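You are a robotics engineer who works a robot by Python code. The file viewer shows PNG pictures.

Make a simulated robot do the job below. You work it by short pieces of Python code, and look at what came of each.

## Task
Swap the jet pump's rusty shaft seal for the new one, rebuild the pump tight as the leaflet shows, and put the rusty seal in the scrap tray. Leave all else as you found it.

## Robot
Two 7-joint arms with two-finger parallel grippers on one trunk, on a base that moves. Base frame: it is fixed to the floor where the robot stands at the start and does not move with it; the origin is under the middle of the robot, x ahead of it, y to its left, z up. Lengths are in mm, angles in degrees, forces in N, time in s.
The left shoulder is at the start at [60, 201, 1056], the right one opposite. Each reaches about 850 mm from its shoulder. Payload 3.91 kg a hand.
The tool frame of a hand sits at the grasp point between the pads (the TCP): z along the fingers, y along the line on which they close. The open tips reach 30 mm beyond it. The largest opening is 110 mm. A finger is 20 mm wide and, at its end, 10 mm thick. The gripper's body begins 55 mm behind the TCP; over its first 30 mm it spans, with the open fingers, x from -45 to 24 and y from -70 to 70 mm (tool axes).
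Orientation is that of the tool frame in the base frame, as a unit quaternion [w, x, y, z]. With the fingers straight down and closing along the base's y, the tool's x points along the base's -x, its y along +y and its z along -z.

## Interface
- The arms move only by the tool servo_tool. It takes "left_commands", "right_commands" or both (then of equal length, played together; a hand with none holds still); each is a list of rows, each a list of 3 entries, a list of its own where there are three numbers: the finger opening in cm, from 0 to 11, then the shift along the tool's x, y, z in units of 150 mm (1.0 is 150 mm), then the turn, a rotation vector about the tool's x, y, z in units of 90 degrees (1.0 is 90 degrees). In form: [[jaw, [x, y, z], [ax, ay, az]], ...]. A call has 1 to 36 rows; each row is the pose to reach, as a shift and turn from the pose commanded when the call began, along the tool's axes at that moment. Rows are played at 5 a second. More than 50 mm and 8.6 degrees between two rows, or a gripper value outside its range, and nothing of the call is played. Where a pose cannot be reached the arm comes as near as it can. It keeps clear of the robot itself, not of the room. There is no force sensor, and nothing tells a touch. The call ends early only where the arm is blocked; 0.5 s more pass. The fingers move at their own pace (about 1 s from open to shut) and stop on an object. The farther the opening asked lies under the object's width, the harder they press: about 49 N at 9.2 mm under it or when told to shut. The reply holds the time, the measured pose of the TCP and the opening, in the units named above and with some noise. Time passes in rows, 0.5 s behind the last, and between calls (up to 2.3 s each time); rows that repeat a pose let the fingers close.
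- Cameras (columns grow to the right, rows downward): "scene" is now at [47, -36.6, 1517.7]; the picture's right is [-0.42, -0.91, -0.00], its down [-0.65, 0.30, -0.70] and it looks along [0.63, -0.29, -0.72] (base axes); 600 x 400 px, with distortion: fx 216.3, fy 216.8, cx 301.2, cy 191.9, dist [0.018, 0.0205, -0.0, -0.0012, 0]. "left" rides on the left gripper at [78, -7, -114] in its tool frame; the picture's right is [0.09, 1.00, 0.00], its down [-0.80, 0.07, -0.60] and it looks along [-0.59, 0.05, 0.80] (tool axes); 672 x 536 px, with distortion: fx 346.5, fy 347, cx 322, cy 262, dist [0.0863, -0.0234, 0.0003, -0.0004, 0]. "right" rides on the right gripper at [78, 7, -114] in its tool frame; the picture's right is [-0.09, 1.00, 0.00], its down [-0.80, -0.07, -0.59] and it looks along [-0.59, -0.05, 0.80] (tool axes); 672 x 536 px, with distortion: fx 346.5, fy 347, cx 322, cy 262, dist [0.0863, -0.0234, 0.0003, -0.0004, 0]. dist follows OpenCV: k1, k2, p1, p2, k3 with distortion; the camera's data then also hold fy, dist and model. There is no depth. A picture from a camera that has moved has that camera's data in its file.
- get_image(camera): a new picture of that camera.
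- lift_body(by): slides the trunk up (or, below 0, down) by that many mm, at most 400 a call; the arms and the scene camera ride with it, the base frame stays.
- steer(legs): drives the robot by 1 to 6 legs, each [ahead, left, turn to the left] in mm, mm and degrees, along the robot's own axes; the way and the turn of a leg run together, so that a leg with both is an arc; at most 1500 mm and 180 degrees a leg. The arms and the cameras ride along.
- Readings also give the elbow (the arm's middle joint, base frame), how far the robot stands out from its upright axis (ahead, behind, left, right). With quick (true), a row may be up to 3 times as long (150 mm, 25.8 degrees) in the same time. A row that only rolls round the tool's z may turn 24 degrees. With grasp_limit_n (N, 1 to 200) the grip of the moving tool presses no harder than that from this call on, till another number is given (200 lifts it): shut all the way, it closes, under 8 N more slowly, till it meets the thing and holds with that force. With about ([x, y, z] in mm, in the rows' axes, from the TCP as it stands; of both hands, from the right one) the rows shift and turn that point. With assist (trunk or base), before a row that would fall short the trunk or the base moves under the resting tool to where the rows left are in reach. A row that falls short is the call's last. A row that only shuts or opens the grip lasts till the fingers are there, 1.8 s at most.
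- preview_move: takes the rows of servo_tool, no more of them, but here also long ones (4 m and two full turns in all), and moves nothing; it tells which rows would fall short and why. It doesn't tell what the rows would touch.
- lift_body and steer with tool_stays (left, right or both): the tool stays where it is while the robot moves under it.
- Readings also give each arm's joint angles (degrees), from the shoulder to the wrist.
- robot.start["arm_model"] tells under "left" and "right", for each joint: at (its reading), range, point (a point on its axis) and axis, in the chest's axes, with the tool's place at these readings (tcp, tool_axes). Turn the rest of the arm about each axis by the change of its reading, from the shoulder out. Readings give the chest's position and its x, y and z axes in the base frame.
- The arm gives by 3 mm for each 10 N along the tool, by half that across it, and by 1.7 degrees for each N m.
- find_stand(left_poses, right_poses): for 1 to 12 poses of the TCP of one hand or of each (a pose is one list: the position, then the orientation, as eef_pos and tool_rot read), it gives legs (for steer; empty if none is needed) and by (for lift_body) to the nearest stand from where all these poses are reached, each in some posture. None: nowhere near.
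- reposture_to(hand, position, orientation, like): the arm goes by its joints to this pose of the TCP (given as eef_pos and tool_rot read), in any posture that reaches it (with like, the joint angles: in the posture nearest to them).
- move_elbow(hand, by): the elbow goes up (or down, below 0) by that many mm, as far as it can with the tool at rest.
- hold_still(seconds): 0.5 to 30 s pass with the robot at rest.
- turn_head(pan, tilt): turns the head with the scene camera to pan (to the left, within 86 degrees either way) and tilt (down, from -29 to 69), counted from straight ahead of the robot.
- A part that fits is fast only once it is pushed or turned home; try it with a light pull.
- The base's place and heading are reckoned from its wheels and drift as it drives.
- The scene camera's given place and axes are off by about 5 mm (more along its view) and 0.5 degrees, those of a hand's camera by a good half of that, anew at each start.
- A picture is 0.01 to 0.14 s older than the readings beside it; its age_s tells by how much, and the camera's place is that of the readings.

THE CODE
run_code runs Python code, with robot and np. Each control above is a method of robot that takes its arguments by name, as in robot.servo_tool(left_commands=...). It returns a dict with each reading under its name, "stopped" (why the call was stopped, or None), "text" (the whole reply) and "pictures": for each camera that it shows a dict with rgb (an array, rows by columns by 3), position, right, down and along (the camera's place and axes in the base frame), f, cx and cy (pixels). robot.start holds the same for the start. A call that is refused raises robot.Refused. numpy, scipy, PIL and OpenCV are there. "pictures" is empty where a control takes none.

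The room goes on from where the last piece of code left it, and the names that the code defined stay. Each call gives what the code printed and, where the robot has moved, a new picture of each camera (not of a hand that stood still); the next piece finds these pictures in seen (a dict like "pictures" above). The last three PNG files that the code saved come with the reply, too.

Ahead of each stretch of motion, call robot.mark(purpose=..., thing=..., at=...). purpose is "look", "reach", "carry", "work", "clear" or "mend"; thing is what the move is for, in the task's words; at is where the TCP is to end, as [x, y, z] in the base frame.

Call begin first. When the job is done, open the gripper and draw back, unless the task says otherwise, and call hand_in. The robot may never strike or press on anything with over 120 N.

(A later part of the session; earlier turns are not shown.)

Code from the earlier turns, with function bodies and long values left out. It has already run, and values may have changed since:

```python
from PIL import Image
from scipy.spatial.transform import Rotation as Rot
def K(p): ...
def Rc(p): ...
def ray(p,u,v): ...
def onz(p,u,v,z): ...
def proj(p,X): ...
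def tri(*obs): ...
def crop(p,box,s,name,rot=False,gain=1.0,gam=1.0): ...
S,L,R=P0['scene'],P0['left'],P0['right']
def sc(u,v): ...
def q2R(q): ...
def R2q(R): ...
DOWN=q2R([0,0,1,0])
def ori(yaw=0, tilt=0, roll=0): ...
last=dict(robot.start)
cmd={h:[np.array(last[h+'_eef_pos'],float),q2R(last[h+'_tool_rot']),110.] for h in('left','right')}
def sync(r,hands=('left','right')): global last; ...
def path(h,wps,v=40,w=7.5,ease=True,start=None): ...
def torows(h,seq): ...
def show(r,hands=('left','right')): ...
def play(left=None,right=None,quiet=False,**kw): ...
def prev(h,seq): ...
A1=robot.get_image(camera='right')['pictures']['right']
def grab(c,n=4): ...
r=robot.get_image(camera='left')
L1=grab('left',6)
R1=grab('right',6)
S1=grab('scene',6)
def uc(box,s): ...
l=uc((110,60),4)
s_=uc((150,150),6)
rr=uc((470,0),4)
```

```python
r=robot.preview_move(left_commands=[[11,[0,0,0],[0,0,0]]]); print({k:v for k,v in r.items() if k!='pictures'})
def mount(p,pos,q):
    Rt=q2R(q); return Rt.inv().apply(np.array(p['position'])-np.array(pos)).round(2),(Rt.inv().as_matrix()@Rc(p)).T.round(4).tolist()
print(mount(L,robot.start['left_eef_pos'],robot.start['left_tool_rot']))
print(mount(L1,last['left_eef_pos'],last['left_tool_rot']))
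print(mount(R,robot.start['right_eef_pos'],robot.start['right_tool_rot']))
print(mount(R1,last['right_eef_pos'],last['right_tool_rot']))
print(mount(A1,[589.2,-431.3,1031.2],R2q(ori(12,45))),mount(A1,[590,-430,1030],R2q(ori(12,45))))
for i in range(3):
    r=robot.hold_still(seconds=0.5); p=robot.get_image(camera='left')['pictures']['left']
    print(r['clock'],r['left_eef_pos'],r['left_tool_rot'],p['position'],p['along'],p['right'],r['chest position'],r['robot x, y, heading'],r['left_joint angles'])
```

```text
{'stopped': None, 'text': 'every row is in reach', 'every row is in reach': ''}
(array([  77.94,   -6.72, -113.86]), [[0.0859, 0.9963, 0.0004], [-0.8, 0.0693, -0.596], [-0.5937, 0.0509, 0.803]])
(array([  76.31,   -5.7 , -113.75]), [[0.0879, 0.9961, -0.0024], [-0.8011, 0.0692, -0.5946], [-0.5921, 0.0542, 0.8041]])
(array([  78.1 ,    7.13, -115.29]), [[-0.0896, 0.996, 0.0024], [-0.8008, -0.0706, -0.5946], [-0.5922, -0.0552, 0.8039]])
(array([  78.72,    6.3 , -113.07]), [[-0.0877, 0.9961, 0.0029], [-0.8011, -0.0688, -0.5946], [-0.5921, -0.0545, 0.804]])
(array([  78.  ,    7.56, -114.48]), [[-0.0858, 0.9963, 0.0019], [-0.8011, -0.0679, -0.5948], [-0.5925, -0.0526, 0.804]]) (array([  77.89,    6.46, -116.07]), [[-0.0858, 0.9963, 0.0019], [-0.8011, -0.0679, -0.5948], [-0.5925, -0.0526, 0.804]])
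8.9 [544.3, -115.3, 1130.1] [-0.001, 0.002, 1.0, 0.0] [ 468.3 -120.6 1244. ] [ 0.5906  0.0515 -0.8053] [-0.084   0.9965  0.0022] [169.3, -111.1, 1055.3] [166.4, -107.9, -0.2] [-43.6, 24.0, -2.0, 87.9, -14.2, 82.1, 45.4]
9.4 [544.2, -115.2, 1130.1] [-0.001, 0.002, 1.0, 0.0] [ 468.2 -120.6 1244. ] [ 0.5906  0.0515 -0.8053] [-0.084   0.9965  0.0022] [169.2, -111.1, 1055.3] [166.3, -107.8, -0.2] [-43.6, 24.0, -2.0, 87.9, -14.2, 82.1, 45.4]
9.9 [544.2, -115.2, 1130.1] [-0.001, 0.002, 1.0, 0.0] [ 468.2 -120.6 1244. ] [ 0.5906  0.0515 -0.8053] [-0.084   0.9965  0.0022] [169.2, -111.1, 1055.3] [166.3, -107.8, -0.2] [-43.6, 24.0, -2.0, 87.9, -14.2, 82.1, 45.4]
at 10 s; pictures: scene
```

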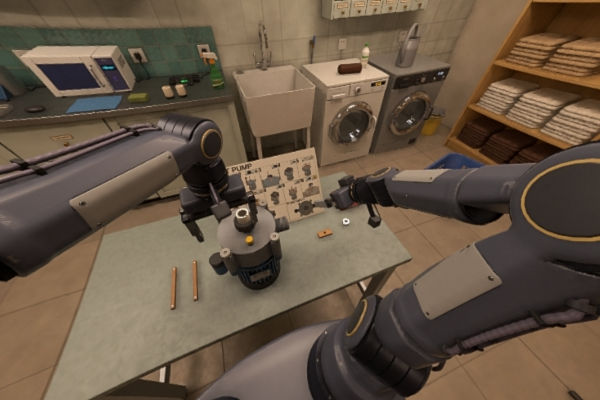

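```python
def nominal(h):
    sg=-1 if h=='left' else 1
    Rz=Rot.from_euler('z',5*sg,degrees=True); a=np.radians(36.5)
    M=np.array([[0,1,0],[-np.cos(a),0,-np.sin(a)],[-np.sin(a),0,np.cos(a)]]).T
    return Rz.apply([78.3,0,-114]),Rz.as_matrix()@M
MT={h:nominal(h) for h in('left','right')}
def tcp(p,h):
    t,M=MT[h]; Rt=Rc(p)@M.T; return np.array(p['position'])-Rt@t,Rot.from_matrix(Rt)
def yawtilt(Rt):
    e=(Rt*DOWN.inv()); z=Rt.apply([0,0,1]); x=e.apply([1,0,0])
    return round(float(np.degrees(np.arctan2(x[1],x[0]))),2),np.degrees(z[:2]).round(2)
PICS={}
def snap(h,name=None,n=4,quiet=False):
    p=grab(h,n); p['hand']=h
    if name: PICS[name]=p
    if h!='scene':
        t,Rt=tcp(p,h); p['tcp']=t; p['Rt']=Rt
        if not quiet: print(name,h,'camTCP',t.round(2),'err',(t-cmd[h][0]).round(2),'rerr',(cmd[h][1].inv()*Rt).as_rotvec(degrees=True).round(2),'yaw/tilt',yawtilt(Rt))
    return p
for h in('left','right'):
    p=snap(h,h[0].upper()+'1'); cmd[h][0]=p['tcp'].copy(); cmd[h][1]=p['Rt']
def rollpath(h,wps,v=40,wr=22,ease=True):
    """tool stays vertical. wps: (pos,yaw,jaw); the yaw is unwrapped, kept in YAW[h]"""
    p,_,j=cmd[h]; nodes=[(np.array(p),YAW[h],j)];T=[0]
    for wp in wps:
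        a=nodes[-1]; n=(a[0] if wp[0] is None else np.array(wp[0],float),a[1] if wp[1] is None else wp[1],a[2] if wp[2] is None else wp[2])
        vv=wp[3] if len(wp)>3 else v
        nodes.append(n);T.append(T[-1]+max(np.linalg.norm(n[0]-a[0])/vv,abs(n[1]-a[1])/wr,1e-3 if n[2]==a[2] else 1.))
    T=np.array(T);tot=T[-1]
    if ease and tot>2:
        N=int(np.ceil(tot+1.0)); st=np.ones(N); st[0]=0.5; st[-1]=0.5; ts=np.cumsum(st)/st.sum()*tot
    else:
        N=max(1,int(np.ceil(tot-1e-6))); ts=np.arange(1,N+1)/N*tot
    out=[]
    for t in ts:
        i=min(max(np.searchsorted(T,t-1e-9)-1,0),len(T)-2); s=float(np.clip((t-T[i])/(T[i+1]-T[i]),0,1)); a,b=nodes[i],nodes[i+1]
        out.append((a[0]+(b[0]-a[0])*s,ori(a[1]+(b[1]-a[1])*s),a[2]+(b[2]-a[2])*s))
    YAW[h]=nodes[-1][1]
    return out
YAW={'left':0.,'right':0.}
robot.mark(purpose='reach',thing='thumb nut (front left)',at=[560,-82,1023])
r=play(left=rollpath('left',[((560.5,-81.6,1090),-100,60)],wr=8))
L2=snap('left','L2')
```

```text
L1 left camTCP [ 545.93 -113.8  1129.81] err [ 1.73  1.9  -0.29] rerr [-0.11  0.03 -0.05] yaw/tilt (-0.18, array([-0.15,  0.11]))
R1 right camTCP [ 584.69 -433.95 1030.72] err [ 0.39 -0.55 -1.28] rerr [0.17 0.05 0.02] yaw/tilt (11.89, array([39.66,  8.22]))
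left pos [558.3, -81.5, 1091.1] err [-2.2  0.1  1.1] rerr [-0.3 -0.1  0.3] w 60.5 J [-25.5, 23.2, 14.3, 94.8, -21.6, 76.4, -53.1]
L2 left camTCP [ 557.    -80.56 1091.14] err [-3.5   1.04  1.14] rerr [-0.23 -0.16  0.19] yaw/tilt (-100.19, array([ 0.2 , -0.19]))
at 15 s; pictures: scene, left
```

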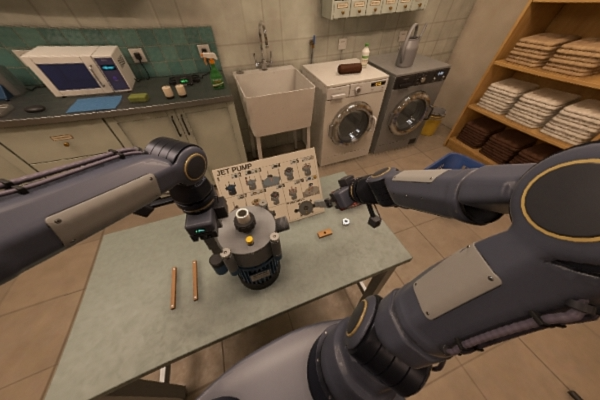

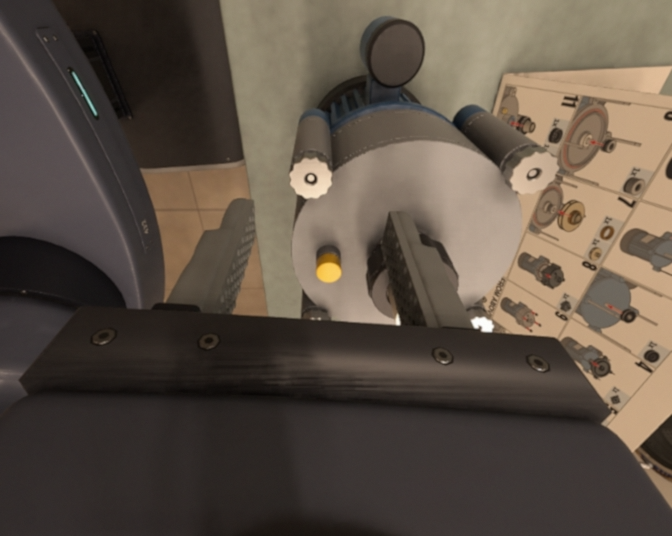

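```python
from scipy.ndimage import map_coordinates, gaussian_filter1d
from scipy.optimize import least_squares
from PIL import ImageDraw
def samp(p,X):
    uv=proj(p,X.reshape(-1,3)); im=np.asarray(p['rgb'],float)
    return np.stack([map_coordinates(im[...,c],[uv[:,1],uv[:,0]],order=3 if len(uv)<3e5 else 1,mode='nearest') for c in range(3)],-1).reshape(X.shape[:-1]+(3,))
def ortho(p,c,half=25,s=12,gam=0.8,gain=1.,circ=(),cross=True):
    """top view, +x up, +y left"""
    n=int(2*half*s); g=(np.arange(n)+0.5)/s-half
    X=np.zeros((n,n,3)); X[...,0]=c[0]-g[:,None]; X[...,1]=c[1]-g[None,:]; X[...,2]=c[2]
    im=Image.fromarray((np.clip(np.clip(samp(p,X)/255,0,1)**gam*gain,0,1)*255).astype(np.uint8)); d=ImageDraw.Draw(im)
    if cross: d.line([(n/2-8,n/2),(n/2+8,n/2)],fill='red');d.line([(n/2,n/2-8),(n/2,n/2+8)],fill='red')
    for r_ in circ: d.ellipse([n/2-r_*s,n/2-r_*s,n/2+r_*s,n/2+r_*s],outline=(0,255,0))
    return im
def montage(ims,name):
    W=sum(i.width for i in ims);H=max(i.height for i in ims);m=Image.new('RGB',(W,H));x=0
    for i in ims: m.paste(i,(x,0));x+=i.width
    m.save(name)
def circfit(p,c,r,band=2.5,sign=-1,ang=(0,360),it=3,chan=None,fixr=False):
    c=np.array(c,float)
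    for k in range(it):
        th=np.radians(np.arange(ang[0],ang[1],3.)); rs=np.arange(r-band,r+band+1e-6,0.1)
        X=c+np.stack([np.cos(th)[:,None]*rs,np.sin(th)[:,None]*rs,0*th[:,None]*rs],-1)
        v=samp(p,X); v=v.mean(-1) if chan is None else v@np.array(chan,float)
        g=gaussian_filter1d(v,2,axis=1,order=1,mode='nearest'); g=np.abs(g) if sign==0 else g*sign
        i=g.argmax(1); w=g.max(1); ok=(i>0)&(i<len(rs)-1)&(w>0.15*np.percentile(w,75))
        P=np.stack([np.cos(th),np.sin(th)],1)[ok]*rs[i][ok,None]
        f=least_squares(lambda q:np.linalg.norm(P-q[:2],axis=1)-(r if fixr else q[2]),[0,0,r],loss='soft_l1',f_scale=0.3)
        c[:2]+=f.x[:2]; r=r if fixr else f.x[2]; band=max(band*0.7,1.2)
    return c,r,float(np.median(np.abs(f.fun)))
L1=PICS['L1']
ims=[]
OBS=[]
for nm,p,uvs in(('L1',L1,dict(FR=l(251,304),FL=l(1021,435),BL=l(888,973),BR=l(306,906))),('L2',L2,dict(FL=(311,177.5),BL=(533,173)))):
    for k,uv in uvs.items():
        c0=onz(p,*uv,1000); c,r_,e=circfit(p,c0,13.2,1.5); c2,r2,e2=circfit(p,c0,4,1.2,sign=1)
        print(nm,k,c.round(2),round(r_,2),round(e,2),c2.round(2),round(r2,2),round(e2,2)); ims.append(ortho(p,c,20,6,circ=[r_,r2]))
montage(ims,'a.png')
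print(tri((L1,*l(1021,435)),(L2,311,177.5)),tri((L1,*l(888,973)),(L2,533,173)),tri((L1,*l(641,451)),(L2,328.5,269.5)))
crop(L2,(480,60,672,360),4,'b.png',gam=0.9,gain=1.2)
```

```text
L1 FR [ 550.31 -215.3  1000.  ] 12.85 0.3 [ 550.25 -215.27 1000.  ] 3.97 0.1
L1 FL [ 561.08  -81.35 1000.  ] 12.98 0.3 [ 560.87  -81.55 1000.  ] 3.85 0.09
L1 BL [ 695.62  -92.17 1000.  ] 12.97 0.3 [ 694.96  -92.21 1000.  ] 3.68 0.1
L1 BR [ 685.2  -225.64 1000.  ] 13.1 0.57 [ 684.1  -225.87 1000.  ] 3.61 0.1
L2 FL [ 549.33  -89.22 1000.  ] 13.0 0.39 [ 549.38  -89.01 1000.  ] 3.81 0.1
L2 BL [ 684.24  -99.84 1000.  ] 12.99 0.31 [ 683.72  -99.44 1000.  ] 3.64 0.1
(array([ 552.5,  -82.7, 1016.9]), [2.0, 2.0]) (array([ 676.5,  -93.1, 1016.5]), [2.2, 2.2]) (array([ 557.6, -145.7, 1023.1]), [2.4, 2.4])
at 15 s; pictures: a.png, b.png
```

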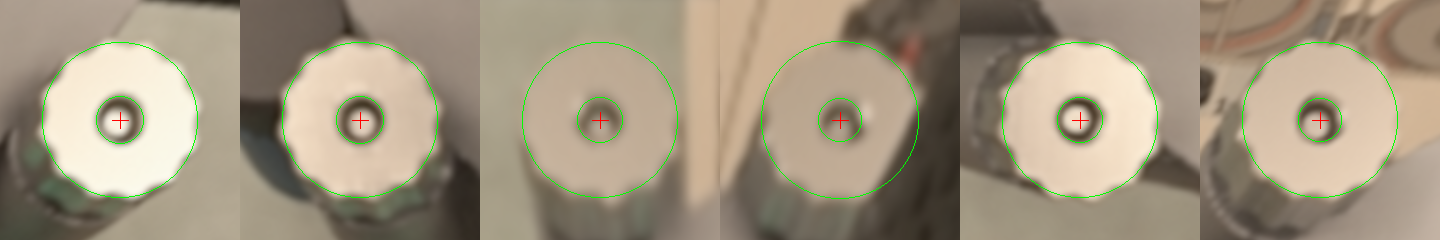

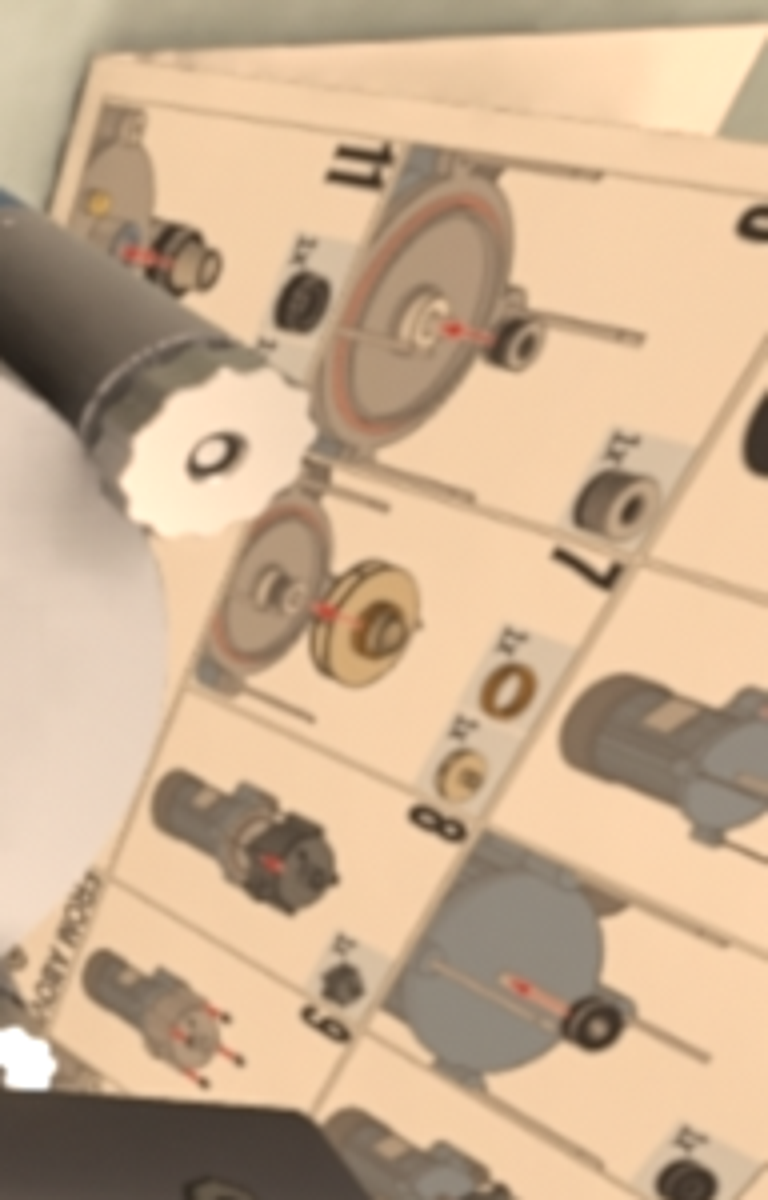

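```python
def toolpts(p,pts): return p['tcp']+p['Rt'].apply(np.array(pts,float))
def overlay(p,X,box,s,name,gam=0.6,gain=1.0):
    crop(p,box,s,name,gam=gam,gain=gain); im=Image.open(name); d=ImageDraw.Draw(im)
    for u,v in proj(p,X):
        x,y=(u+0.5-box[0])*s,(v+0.5-box[1])*s; d.ellipse([x-3,y-3,x+3,y+3],outline='red')
    im.save(name)
def tips(w): return [(x,y*w/2,z) for x in(-10,0,10) for y in(-1,1) for z in(30,0)]
overlay(L2,toolpts(L2,tips(60.5)),(150,150,490,340),4,'a.png')
overlay(L1,toolpts(L1,tips(110)),(60,150,560,340),3,'b.png')
R1=PICS['R1']
overlay(R1,toolpts(R1,tips(110)),(80,150,580,340),3,'c.png')
```

```text
at 15 s; pictures: a.png, b.png, c.png
```

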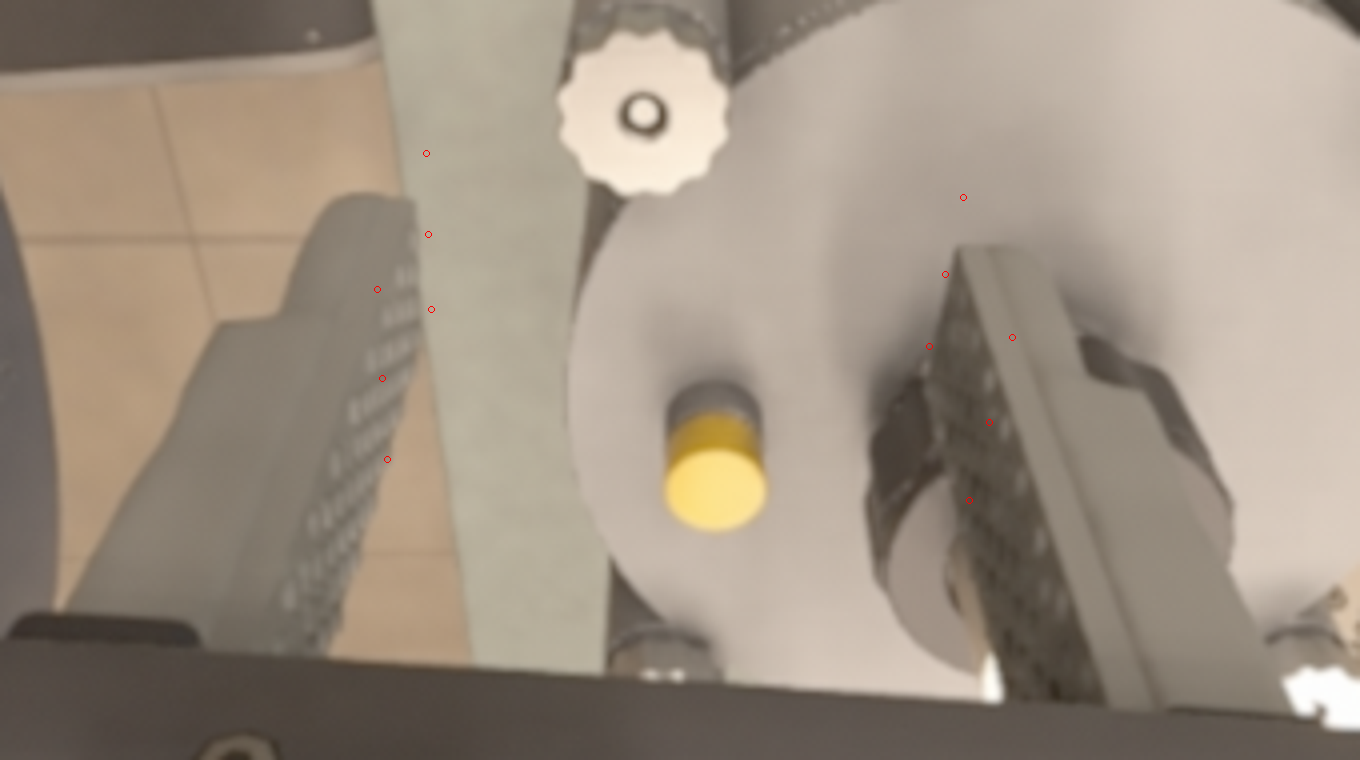

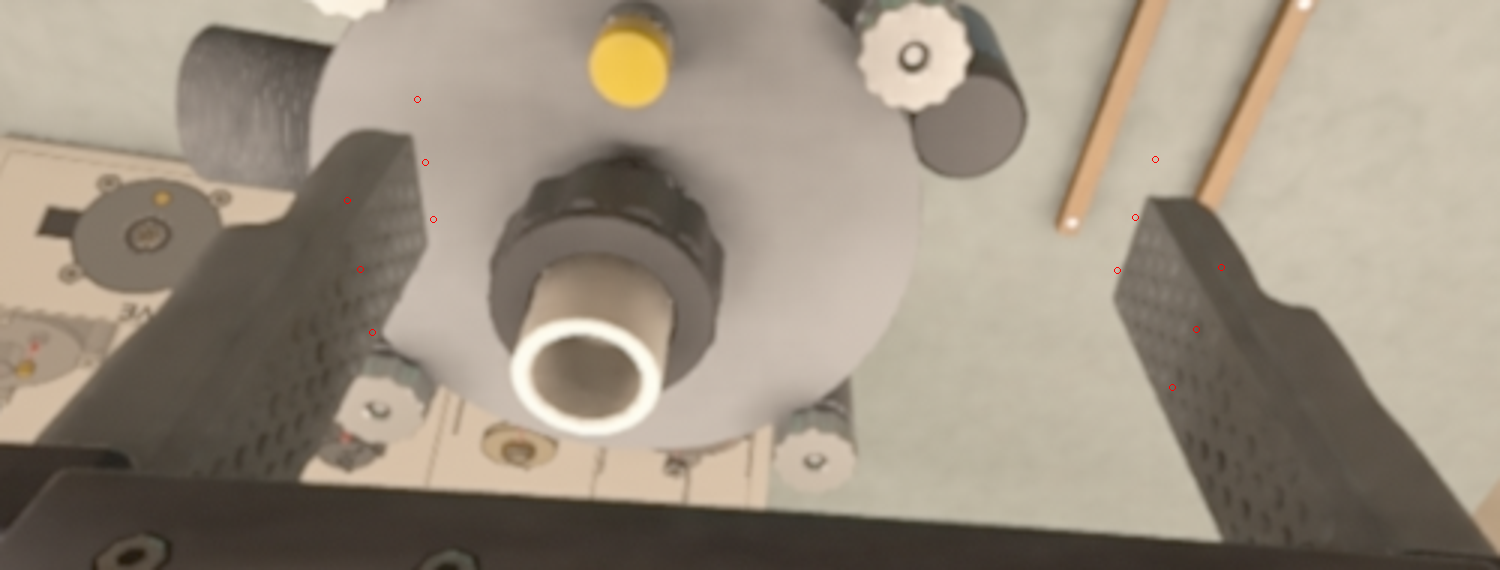

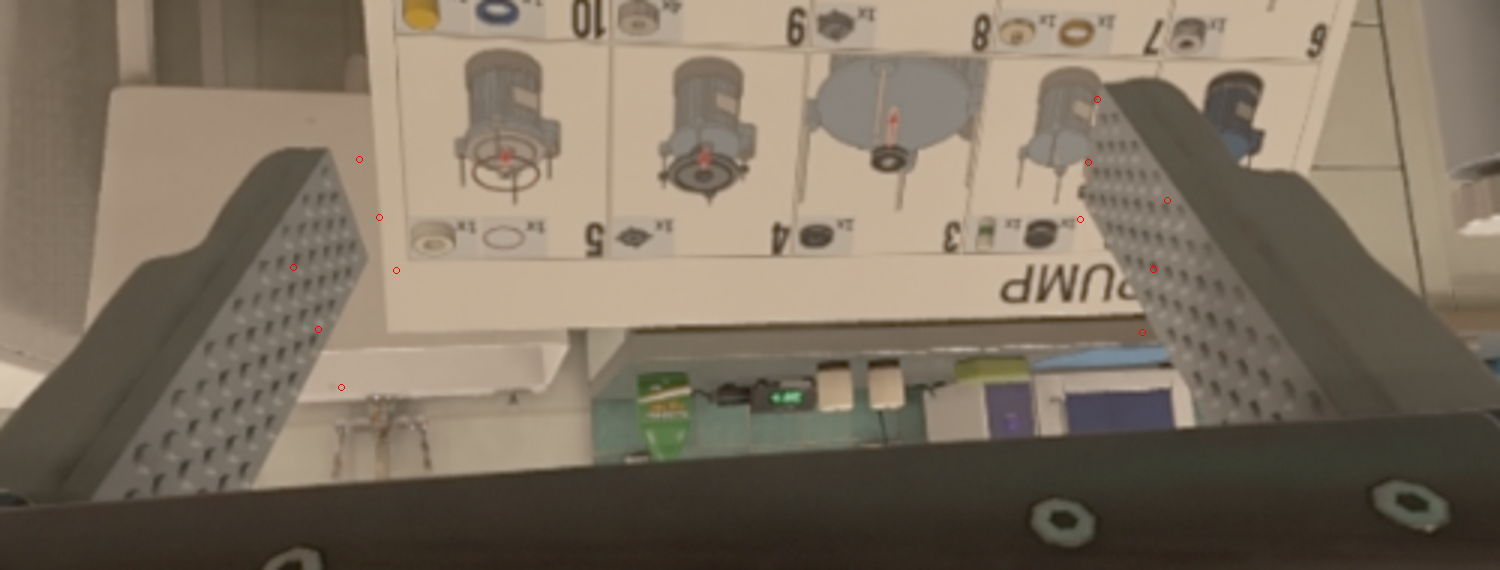

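```python
OBS=[]   # (pic, point name, u, v, sigma)
TOBS=[]  # (pic, x sign, y sign, width, u, v)
def addtips(pic,w,box,s,pts):
    f=uc(box,s)
    for (sx,sy),xy in zip([(1,-1),(-1,-1),(1,1),(-1,1)],pts):
        if xy: TOBS.append((pic,sx,sy,w,*f(*xy)))
addtips('L2',60.5,(150,150),4,[(414,200),None,(959,247),(924,380)])
addtips('L1',109.9,(60,150),3,[(411,134),(427,243),(1149,197),(1113,297)])
addtips('R1',109.8,(80,150),3,[(328,149),(367,258),(1101,84),(1082,193)])
S1['hand']='scene';PICS['S1']=S1
def addcirc(pic,name,uv,z,r,band,sign,sig=0.3,**kw):
    p=PICS[pic]; c,r_,e=circfit(p,onz(p,*uv,z),r,band,sign,**kw); u,v=proj(p,c)[0]; OBS.append((pic,name,u,v,sig)); return c,r_,e
for nm,uvs in(('L1',dict(FR=l(251,304),FL=l(1021,435),BL=l(888,973),BR=l(306,906))),('L2',dict(FL=(311,177.5),BL=(533,173)))):
    for k,uv in uvs.items(): addcirc(nm,k,uv,1000,4,1.2,1)
print(addcirc('L1','plug',l(641,451),1005,9,2,-1,chan=(1,1,-2)),addcirc('L2','plug',(328.5,269.5),1005,9,2,-1,chan=(1,1,-2)))
print(addcirc('L1','tail',l(584,862),1052,16,2,-1))
print(addcirc('L1','cap',l(1093,528),900,20,3,0,ang=(-30,170),sig=0.7),addcirc('L2','cap',(395,52),900,20,3,0,sig=0.7))
for k,xy in dict(FR=(746,518),FL=(450,614),BR=(676,316),tail=(552,378),plug=(595,537),rod1n=(272,885),rod1f=(266,674),rod2n=(134,937),block=(1048,496),cap=(398,657)).items(): OBS.append(('S1',k,*s_(*xy),0.4))
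OBS+=[('R1','BR',*rr(481,892),0.7),('L1','rod1n',448,143,.7),('L1','rod1f',*uc((60,150),3)(1072,223),.5),('L1','rod2n',495,150,.7),('L1','block',74.5,132,.7)]
PTS={}
CORR={h:np.zeros(6) for h in('left','right','scene')}
PERR={}
def corrected(p,c=None,pe=None):
    c=CORR[p['hand']] if c is None else c
    q=dict(p); Rm=Rc(p); pos=np.array(p['position'],float)+Rm@c[:3]; Rm=Rm@Rot.from_rotvec(c[3:],degrees=True).as_matrix()
    if pe is not None:
        o=p.get('tcp',p['position']); E=Rot.from_rotvec(pe[3:],degrees=True).as_matrix(); pos=o+E@(pos-o)+pe[:3]; Rm=E@Rm
    q['position']=pos; q['right'],q['down'],q['along']=Rm.T; return q
def fproj(p,X):
    c=(np.atleast_2d(X)-p['position'])@Rc(p); x=c[:,0]/c[:,2];y=c[:,1]/c[:,2];k1,k2,p1,p2,k3=p['dist'];r2=x*x+y*y;f=1+k1*r2+k2*r2*r2
    return np.stack([p['f']*(x*f+2*p1*x*y+p2*(r2+2*x*x))+p['cx'],p['fy']*(y*f+p1*(r2+2*y*y)+2*p2*x*y)+p['cy']],1)
PZ={}
def BA(sp=0.6,sr=0.06,verbose=True):
    pics=sorted({o[0] for o in OBS}|{o[0] for o in TOBS}); names=sorted({o[1] for o in OBS}); hs=list(CORR)
    for n in names:
        if n not in PTS:
            ob=[(corrected(PICS[o[0]]),o[2],o[3]) for o in OBS if o[1]==n]
            PTS[n]=tri(*ob)[0] if len(ob)>1 else onz(*ob[0],PZ.get(n,900))
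    x0=np.concatenate([CORR[h] for h in hs]+[PERR.get(k,np.zeros(6)) for k in pics]+[PTS[n] for n in names]+[[9.2,0.,30.]])
    def un(x):
        C={h:x[6*i:6*i+6] for i,h in enumerate(hs)};o=18;E={k:x[o+6*i:o+6*i+6] for i,k in enumerate(pics)};o+=6*len(pics)
        return C,E,{n:x[o+3*i:o+3*i+3] for i,n in enumerate(names)},x[-3:]
    def res(x,det=False):
        C,E,Pn,(a,dl,tz)=un(x); cam={k:corrected(PICS[k],C[PICS[k]['hand']],E[k]) for k in pics}; out=[];lab=[]
        for k,n,u,v,sg in OBS: out+=list((fproj(cam[k],Pn[n])[0]-(u,v))/sg); lab+=[(k,n)]*2
        for k,sx,sy,w,u,v in TOBS:
            p=PICS[k]; out+=list((fproj(corrected(p,C[p['hand']]),toolpts(p,[sx*a,sy*(w/2+dl),tz]))[0]-(u,v))/0.6); lab+=[(k,'tip',sx,sy)]*2
        for h in hs: out+=list(C[h][:3]/(6 if h=='scene' else 3))+list(C[h][3:]/(0.6 if h=='scene' else 0.4)); lab+=[h]*6
        for k in pics: out+=list(E[k][:3]/sp)+list(E[k][3:]/sr); lab+=[('pose',k)]*6
        out+=[(a-9.2)/1,dl/1,(tz-30)/1.]; lab+=['finger']*3
        for f in CONS:
            try: e=list(f(Pn)); out+=e; lab+=[f.__name__]*len(e)
            except KeyError: pass
        return (np.array(out),lab) if det else np.array(out)
    f=least_squares(res,x0,loss='soft_l1',f_scale=2,x_scale='jac'); C,E,Pn,fg=un(f.x)
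    CORR.update(C);PERR.update(E);PTS.update(Pn)
    sd=un(np.sqrt(np.diag(np.linalg.pinv(f.jac.T@f.jac))))
    if verbose:
        e,lab=res(f.x,True); print('rms',np.sqrt((e**2).mean()).round(2),'big',[(lab[i],round(e[i],1)) for i in np.where(abs(e)>2.2)[0]])
        for h in hs: print(h,C[h].round(2),sd[0][h].round(2))
        print('finger',fg.round(2))
        for k in pics: print(' ',k,E[k].round(2))
        for n in names: print(n,Pn[n].round(1),sd[2][n].round(1))
def square(P):
    N=np.array([P[k] for k in('FR','FL','BL','BR')]); c=N.mean(0); d=N-c
    rot=lambda v:np.array([v[1],-v[0],v[2]])
    return list(d[:,2]/0.25)+list(np.concatenate([(rot(d[i-1])-d[i])[:2] for i in range(4)])/0.5)+list((P['tail'][:2]-c[:2])/0.4)
def flat(P): return [(P['rod1n'][2]-P['rod1f'][2])/.5,(P['rod1n'][2]-P['rod2n'][2])/.5]
CONS=[square,flat]
BA()
```

```text
(array([ 567.62460261, -149.6874711 , 1005.        ]), np.float64(9.227048541691127), 0.09902803169575947) (array([ 554.88116295, -160.01734427, 1005.        ]), np.float64(9.458793225925193), 0.12664203926650242)
(array([ 625.10573712, -154.45609557, 1052.        ]), np.float64(17.36433175488046), 0.08729180240647594)
(array([622.0747893, -42.7641296, 900.       ]), np.float64(21.18728805631675), 0.06730453771868916) (array([617.63941386, -42.64444302, 900.        ]), np.float64(19.88276726163333), 0.25692177772983804)
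rms 0.49 big [(('R1', 'tip', -1, 1), np.float64(2.4))]
left [ 0.88 -3.15 -3.05  0.33  0.07 -0.31] [0.56 0.75 1.1  0.17 0.18 0.12]
right [ 0.97  1.45  3.88 -0.21  0.33  0.44] [1.09 1.04 1.04 0.35 0.34 0.16]
scene [-2.95  4.34  2.18 -0.17 -0.07  0.35] [2.87 3.18 3.82 0.26 0.28 0.24]
finger [ 9.3   1.12 29.7 ]
  L1 [-0.8   0.17 -0.05 -0.01  0.    0.02]
  L2 [ 0.9  -0.27  0.05  0.   -0.01 -0.01]
  R1 [-0.06  0.06  0.04  0.   -0.    0.  ]
  S1 [-0.    0.03 -0.04  0.    0.   -0.  ]
BL [ 683.2  -91.5 1004.8] [0.9 0.6 1.3]
BR [ 673.7 -222.5 1004.8] [0.9 0.8 1.2]
FL [ 552.1  -81.9 1005. ] [0.6 0.5 1.3]
FR [ 542.7 -213.  1004.9] [0.7 0.8 1.3]
block [ 642.9 -449.1  732.1] [3.8 5.7 9.2]
cap [622.4 -38.6 882.2] [1.  0.8 3. ]
plug [ 557.9 -148.1 1013.3] [0.7 0.6 1.3]
rod1f [737.1  62.4 739.5] [5.1 3.3 9.2]
rod1n [604.8  72.5 739.5] [3.  3.4 9.1]
rod2n [609.8 141.6 739.5] [3.1 4.4 9.1]
tail [ 612.9 -152.2 1059.3] [0.8 0.6 1.3]
at 15 s; pictures: none, as the robot has not moved
```

```python
_snap=snap
def snap(h,name=None,n=4,quiet=False):
    p=_snap(h,name,n,quiet)
    if h!='scene': p['cmd']=(cmd[h][0].copy(),cmd[h][1]); p['eef']=np.array(last[h+'_eef_pos']); p['eefR']=q2R(last[h+'_tool_rot']); p['w']=last[h+'_gripper_width']
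    return p
cmd['left'][0]=np.array([558.1,-81.0,1091.1])
robot.mark(purpose='reach',thing='thumb nut (front left)',at=[552,-82,1028])
r=play(left=rollpath('left',[((552.1,-81.9,1055),-205,44)],wr=8))
L3=snap('left','L3')
c=corrected(L3)
for k in('FL','FR','BL','plug'): print(k,proj(c,PTS[k]))
print(circfit(c,PTS['FL'],3.8,1.5,1),circfit(c,PTS['FL'],12.8,2,-1))
crop(L3,(200,130,440,330),5,'a.png',gam=0.8)
```

```text
left pos [553.1, -81.8, 1055.7] err [1.  0.1 0.7] rerr [ 0.1 -0.1  0.3] w 44.5 J [-10.3, 27.7, 33.4, 99.7, -30.8, 74.0, -149.3]
L3 left camTCP [ 554.12  -81.68 1055.1 ] err [2.02 0.22 0.1 ] rerr [-0.07 -0.14  0.03] yaw/tilt (154.97, array([-0.16, -0.  ]))
FL [[321.74934959 206.54109877]]
FR [[606.55352784 132.1519134 ]]
BL [[ 199.29101714 -192.75465114]]
plug [[455.29379572 158.93232881]]
(array([ 553.18154021,  -81.90245273, 1004.95872977]), np.float64(3.358079573356234), 0.016175429676604347) (array([ 553.01745978,  -81.58887665, 1004.95872977]), np.float64(13.280392289626961), 0.3845913687352267)
at 18 s; pictures: scene, left, a.png
```

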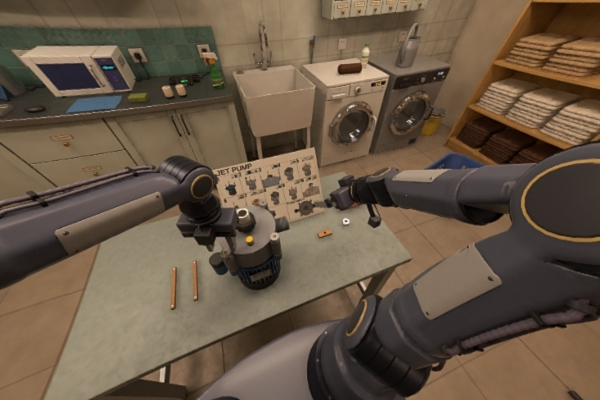

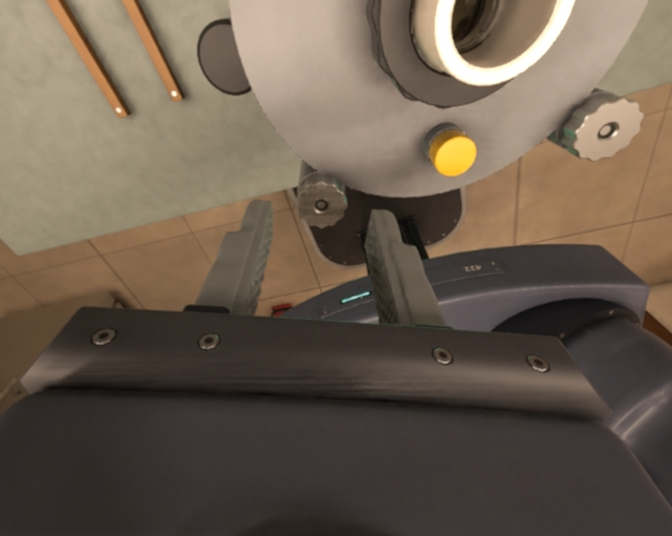

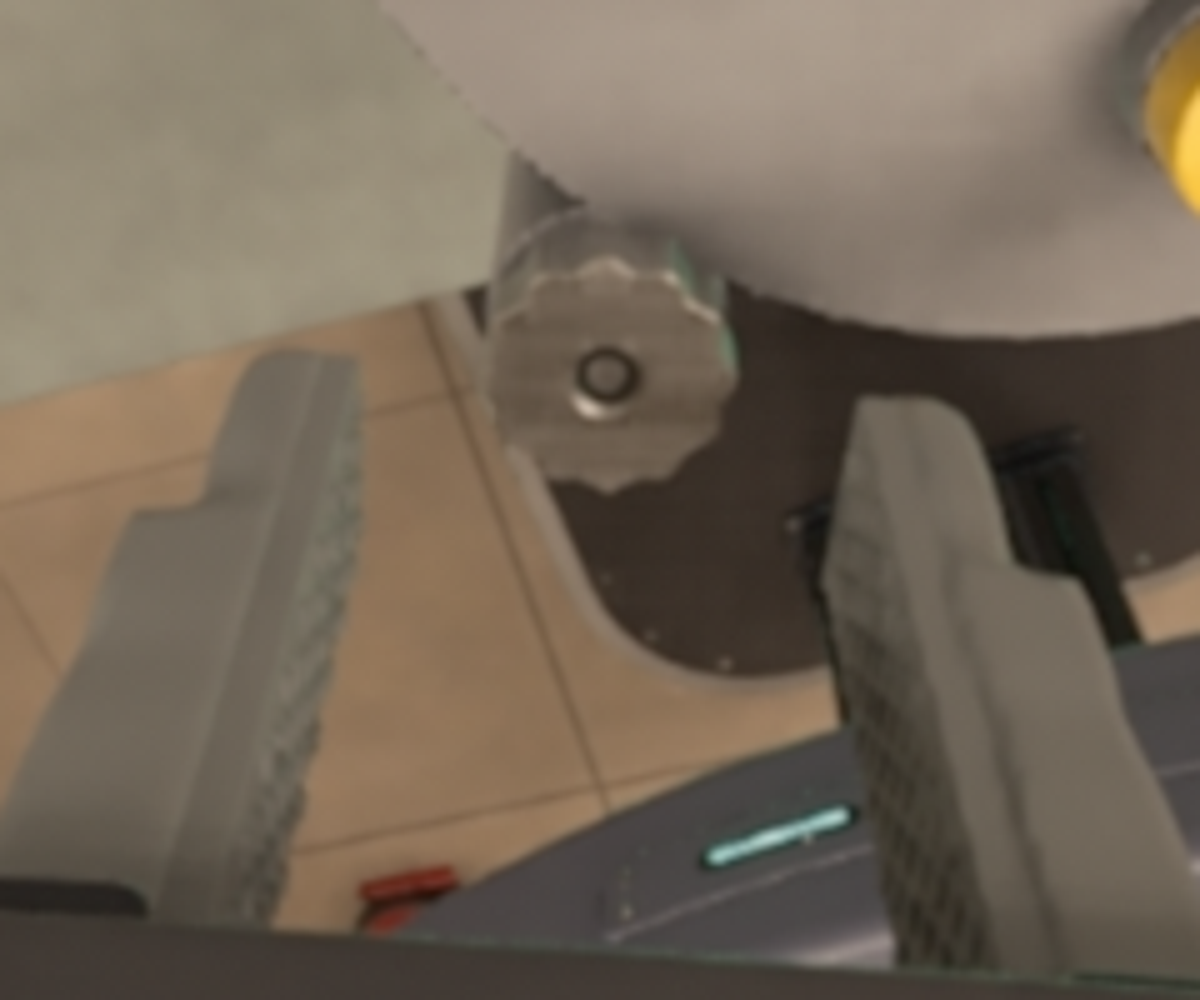

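```python
def addc(pic,name,r,band,sign,sig=0.3,X=None,**kw):
    p=corrected(PICS[pic]); c,r_,e=circfit(p,PTS[name] if X is None else X,r,band,sign,**kw); u,v=proj(p,c)[0]
    OBS[:]=[o for o in OBS if o[:2]!=(pic,name)]; OBS.append((pic,name,u,v,sig)); print(pic,name,c.round(2),round(r_,2),round(e,2)); return ortho(p,c,max(20,r_+6),240/max(40,2*r_+12),circ=[r_])
def spot(pic,name,u,v,sig=0.4,rad=3,sign=1,ch=2):
    im=PICS[pic]['rgb'][...,ch]*sign
    for i in range(4):
        x0,y0=int(round(u)),int(round(v)); w=im[y0-rad:y0+rad+1,x0-rad:x0+rad+1]; w=np.clip(w-(w.max()+np.median(w))/2,0,None); gy,gx=np.mgrid[-rad:rad+1,-rad:rad+1]
        u,v=x0+(w*gx).sum()/w.sum(),y0+(w*gy).sum()/w.sum()
    OBS[:]=[o for o in OBS if o[:2]!=(pic,name)]; OBS.append((pic,name,u,v,sig)); print(pic,name,round(u,2),round(v,2))
ims=[addc('L3','FL',13,2,0,0.6),addc('L3','FR',3.9,1.5,1,0.5),addc('L3','plug',9,2,-1,chan=(1,1,-2)),addc('L3','tail',16.5,2,-1,0.6,ang=(100,220))]
montage(ims,'a.png')
spot('L3','rod1n',175,94);spot('L3','rod2n',120,110.5);spot('L1','rod1n',448,143);spot('L1','rod2n',495,150);spot('L1','rod1f',417,224)
addtips('L3',44.5,(200,130),5,[(358,357),None,(859,398),(822,575)])
BA()
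def rel(pic,name):
    p=PICS[pic]; o=[o for o in OBS if o[:2]==(pic,name)][0]; c=corrected(p); X=onz(c,o[2],o[3],PTS[name][2]-PERR.get(pic,np.zeros(6))[2]); return X-p['tcp']
print('FL rel TCP',rel('L3','FL'))
```

```text
L3 FL [ 552.73  -82.08 1004.96] 12.95 0.31
L3 FR [ 543.69 -212.99 1004.89] 3.58 0.19
L3 plug [ 559.15 -148.02 1013.34] 8.97 0.09
L3 tail [ 613.81 -152.06 1059.32] 16.56 0.03
L3 rod1n 173.57 93.16
L3 rod2n 117.97 109.57
L1 rod1n 447.8 143.36
L1 rod2n 494.38 150.63
L1 rod1f 417.01 223.72
rms 0.54 big [(('R1', 'tip', -1, 1), np.float64(2.8))]
left [ 0.77 -3.08 -2.31  0.35  0.12 -0.29] [0.29 0.68 0.94 0.14 0.1  0.1 ]
right [ 0.72  1.48  4.54 -0.19  0.42  0.42] [1.03 1.01 0.92 0.34 0.32 0.16]
scene [-2.05  3.12  2.91 -0.27 -0.18  0.31] [2.5  2.92 3.71 0.25 0.25 0.2 ]
finger [ 9.33  0.81 29.48]
  L1 [-0.7   0.07  0.03 -0.01 -0.01  0.02]
  L2 [ 1.25 -0.08 -0.12  0.01 -0.01  0.  ]
  L3 [-0.15 -0.11  0.14 -0.01  0.   -0.02]
  R1 [-0.12  0.11 -0.01  0.    0.    0.01]
  S1 [ 0.01  0.02 -0.04  0.    0.   -0.  ]
BL [ 683.4  -91.4 1004.5] [0.7 0.5 1.2]
BR [ 673.9 -222.3 1004.6] [0.8 0.7 1.2]
FL [ 552.5  -81.9 1004.7] [0.5 0.4 1.2]
FR [ 543.1 -212.9 1004.7] [0.5 0.6 1.2]
block [ 643.1 -448.3  732.1] [3.6 5.6 9. ]
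cap [622.7 -38.5 882.1] [0.9 0.7 2.8]
plug [ 558.4 -148.1 1012.7] [0.5 0.4 1.2]
rod1f [740.7  65.3 732.6] [1.9 1.8 4.7]
rod1n [607.7  75.3 732.6] [0.9 1.8 4.7]
rod2n [613.  144.9 732.6] [1.  2.4 4.7]
tail [ 613.2 -152.  1059. ] [0.5 0.5 1.1]
FL rel TCP [ -1.70800938  -0.33400173 -50.51862499]
at 18 s; pictures: a.png
```

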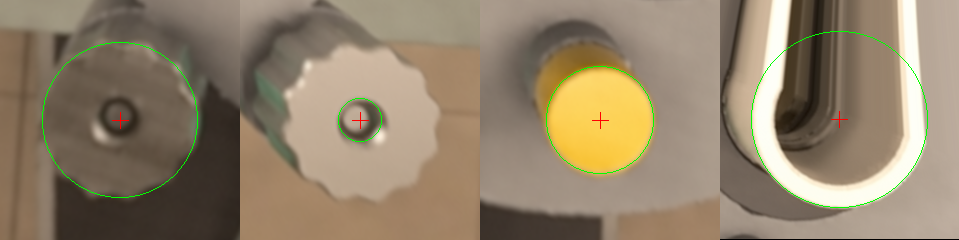

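```python
g=cmd['left'][0]+np.array([-1.7,-0.3,-28.0])
seq=rollpath('left',[(g,None,38,12)],ease=False); seq+=[(g,seq[-1][1],0.)]
r=play(left=seq)
L4=snap('left','L4')
robot.mark(purpose='work',thing='thumb nut (front left)',at=g.tolist())
r=play(left=rollpath('left',[(g+[0,0,0.7],-205+150,None)],wr=18))
L5=snap('left','L5')
crop(L4,(250,170,400,300),6,'a.png',gam=0.8);crop(L5,(250,170,400,300),6,'b.png',gam=0.8)
montage([Image.open('a.png'),Image.open('b.png')],'a.png')
import os; os.remove('b.png')
```

```text
left pos [550.4, -82.7, 1027.6] err [ 0.  -0.5  0.6] rerr [ 0.1 -0.1  0.3] w 23.8 J [-9.9, 29.3, 32.4, 103.1, -32.6, 69.5, -147.8]
L4 left camTCP [ 551.46  -81.64 1028.9 ] err [1.06 0.56 1.9 ] rerr [ 0.08 -0.01  0.18] yaw/tilt (154.82, array([0.03, 0.07]))
left pos [553.0, -83.6, 1028.5] err [ 2.6 -1.4  0.8] rerr [-0.1 -0.5  0. ] w 23.9 J [-31.9, 25.9, 3.4, 103.0, -19.8, 63.9, -8.9]
L5 left camTCP [ 553.09  -81.52 1027.92] err [2.69 0.68 0.22] rerr [-0.1  -0.3  -0.15] yaw/tilt (-54.85, array([ 0.25, -0.19]))
at 22 s; pictures: scene, left, a.png
```

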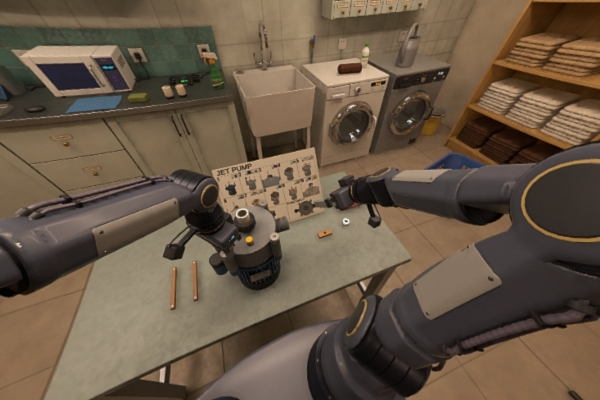

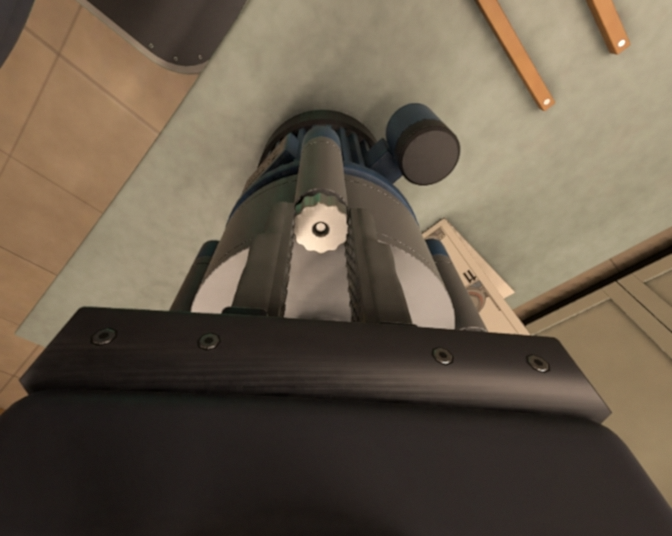

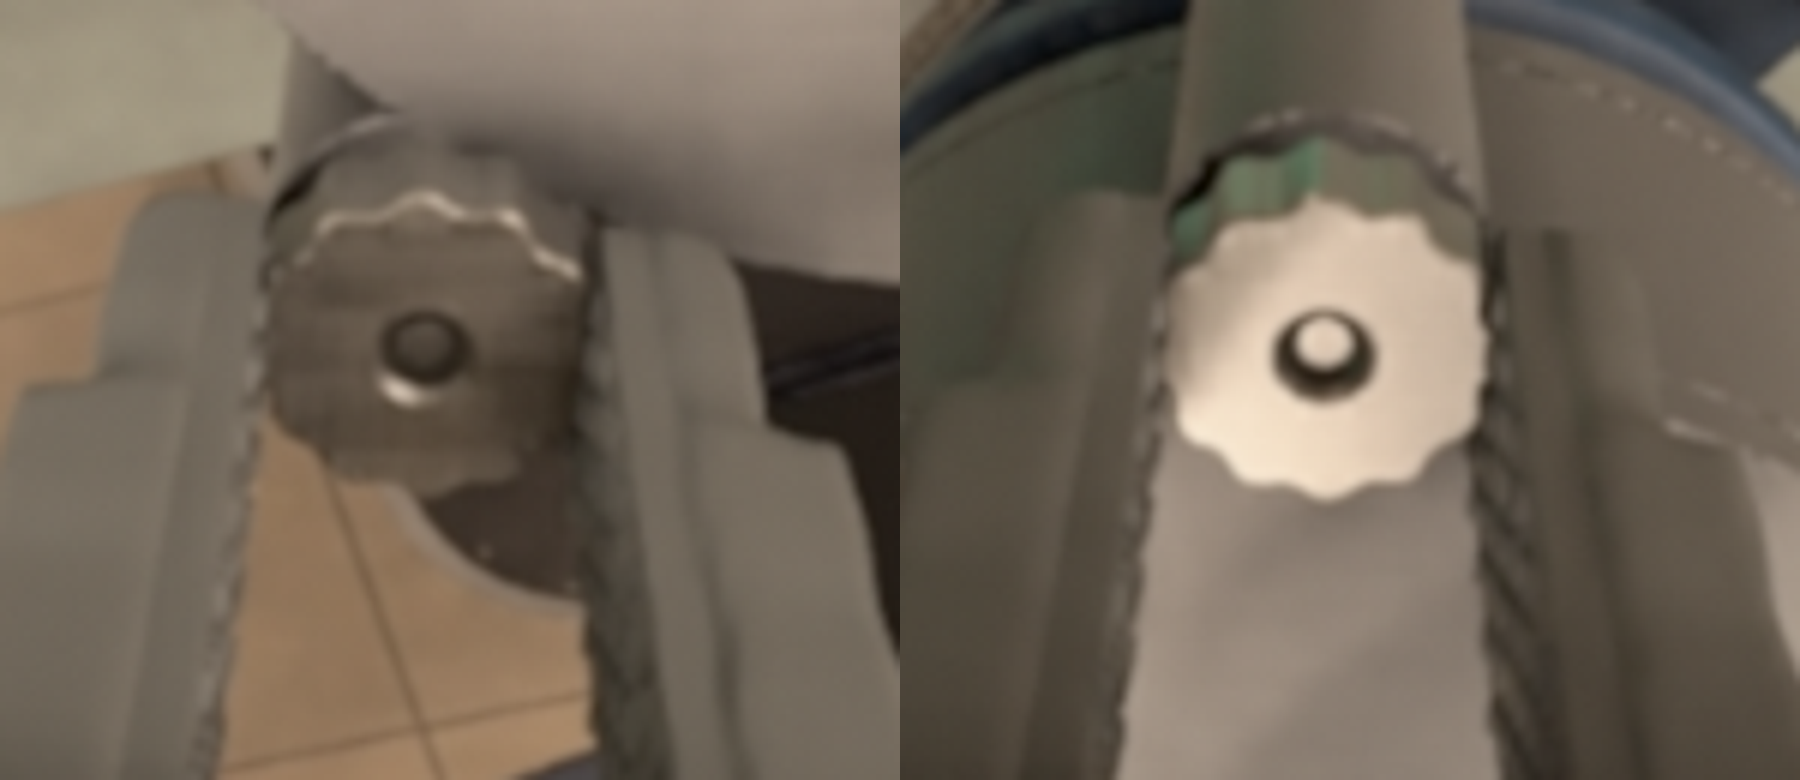

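```python
r=play(left=rollpath('left',[(g+[1.0,0,2.7],112,None)],wr=18))
L6=snap('left','L6')
def nutview(ps,name='a.png',box=(260,170,385,290),s=5,gam=0.7):
    ims=[]
    for p in ps: crop(p,box,s,'/tmp/t.png',gam=gam); ims.append(Image.open('/tmp/t.png').copy())
    montage(ims,name)
nutview([L4,L5,L6])
```

```text
left pos [552.6, -81.9, 1028.7] err [ 1.2  0.3 -1. ] rerr [ 0.1 -0.3 -0.2] w 23.9 J [-59.9, 29.6, -33.5, 102.8, -2.2, 61.8, 142.1]
L6 left camTCP [ 551.95  -81.49 1029.43] err [ 0.55  0.71 -0.27] rerr [ 0.15 -0.33 -0.11] yaw/tilt (112.11, array([0.02, 0.36]))
at 25 s; pictures: scene, left, t.png, a.png
```

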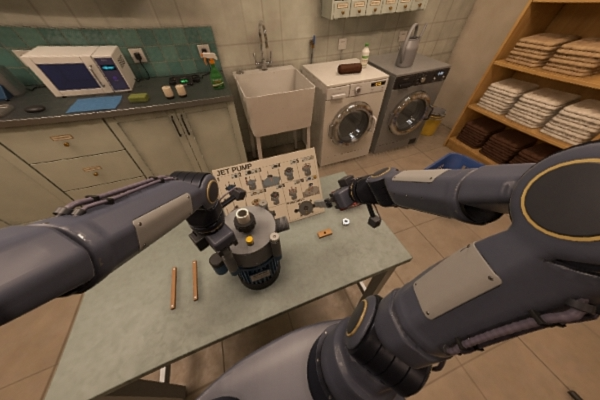

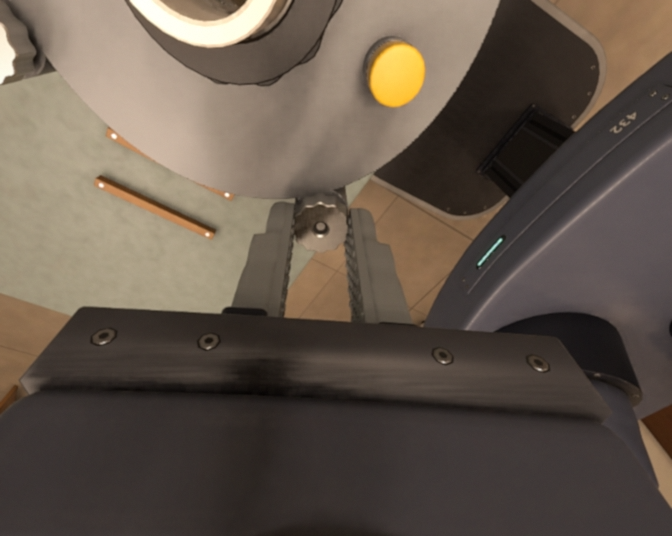

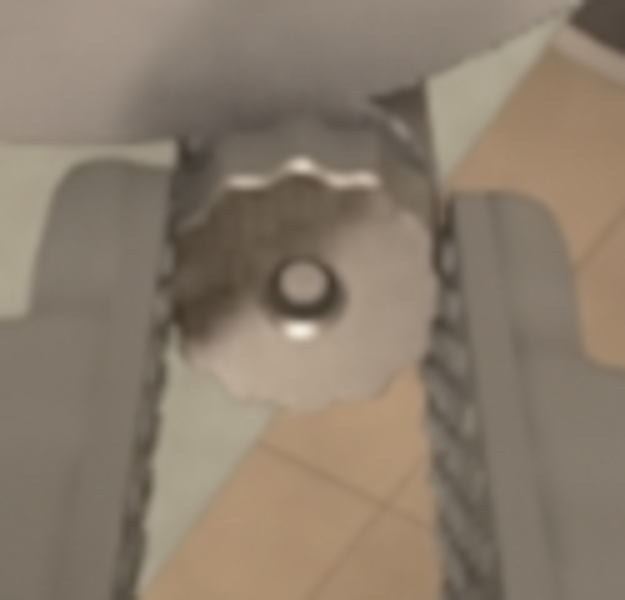

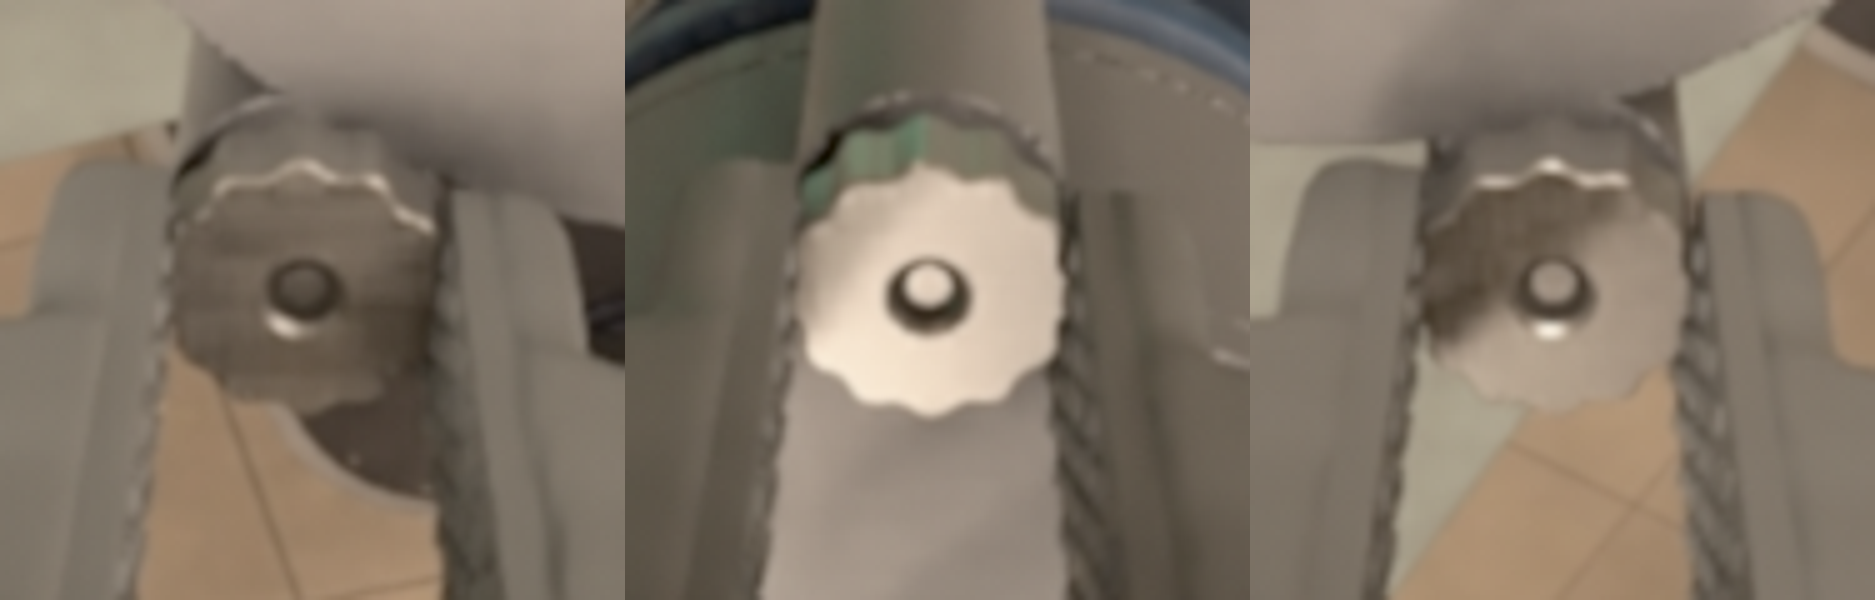

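```python
def cropim(p,box,s,gam=1.,gain=1.):
    a=p['rgb'] if isinstance(p,dict) else p
    a=(np.clip((np.asarray(a)/255.)**gam*gain,0,1)*255).astype(np.uint8)
    return Image.fromarray(a).crop(box).resize((int((box[2]-box[0])*s),int((box[3]-box[1])*s)),Image.BICUBIC)
def nutview(ps,name='a.png',box=(260,170,385,290),s=5,gam=0.7): montage([cropim(p,box,s,gam) for p in ps],name)
r=play(left=rollpath('left',[(g+[1.2,0,6.0],138,None)],wr=13))
L7=snap('left','L7')
nutview([L4,L6,L7])
```

```text
left pos [552.1, -82.3, 1028.8] err [ 0.5 -0.1 -4.2] rerr [ 0.1 -0.3 -0.2] w 23.9 J [-64.5, 31.2, -39.8, 102.9, 1.6, 61.9, 164.9]
L7 left camTCP [ 552.6   -82.08 1028.67] err [ 1.    0.12 -4.33] rerr [ 0.04 -0.2  -0.4 ] yaw/tilt (138.4, array([-0.12,  0.16]))
at 26 s; pictures: scene, left, a.png
```

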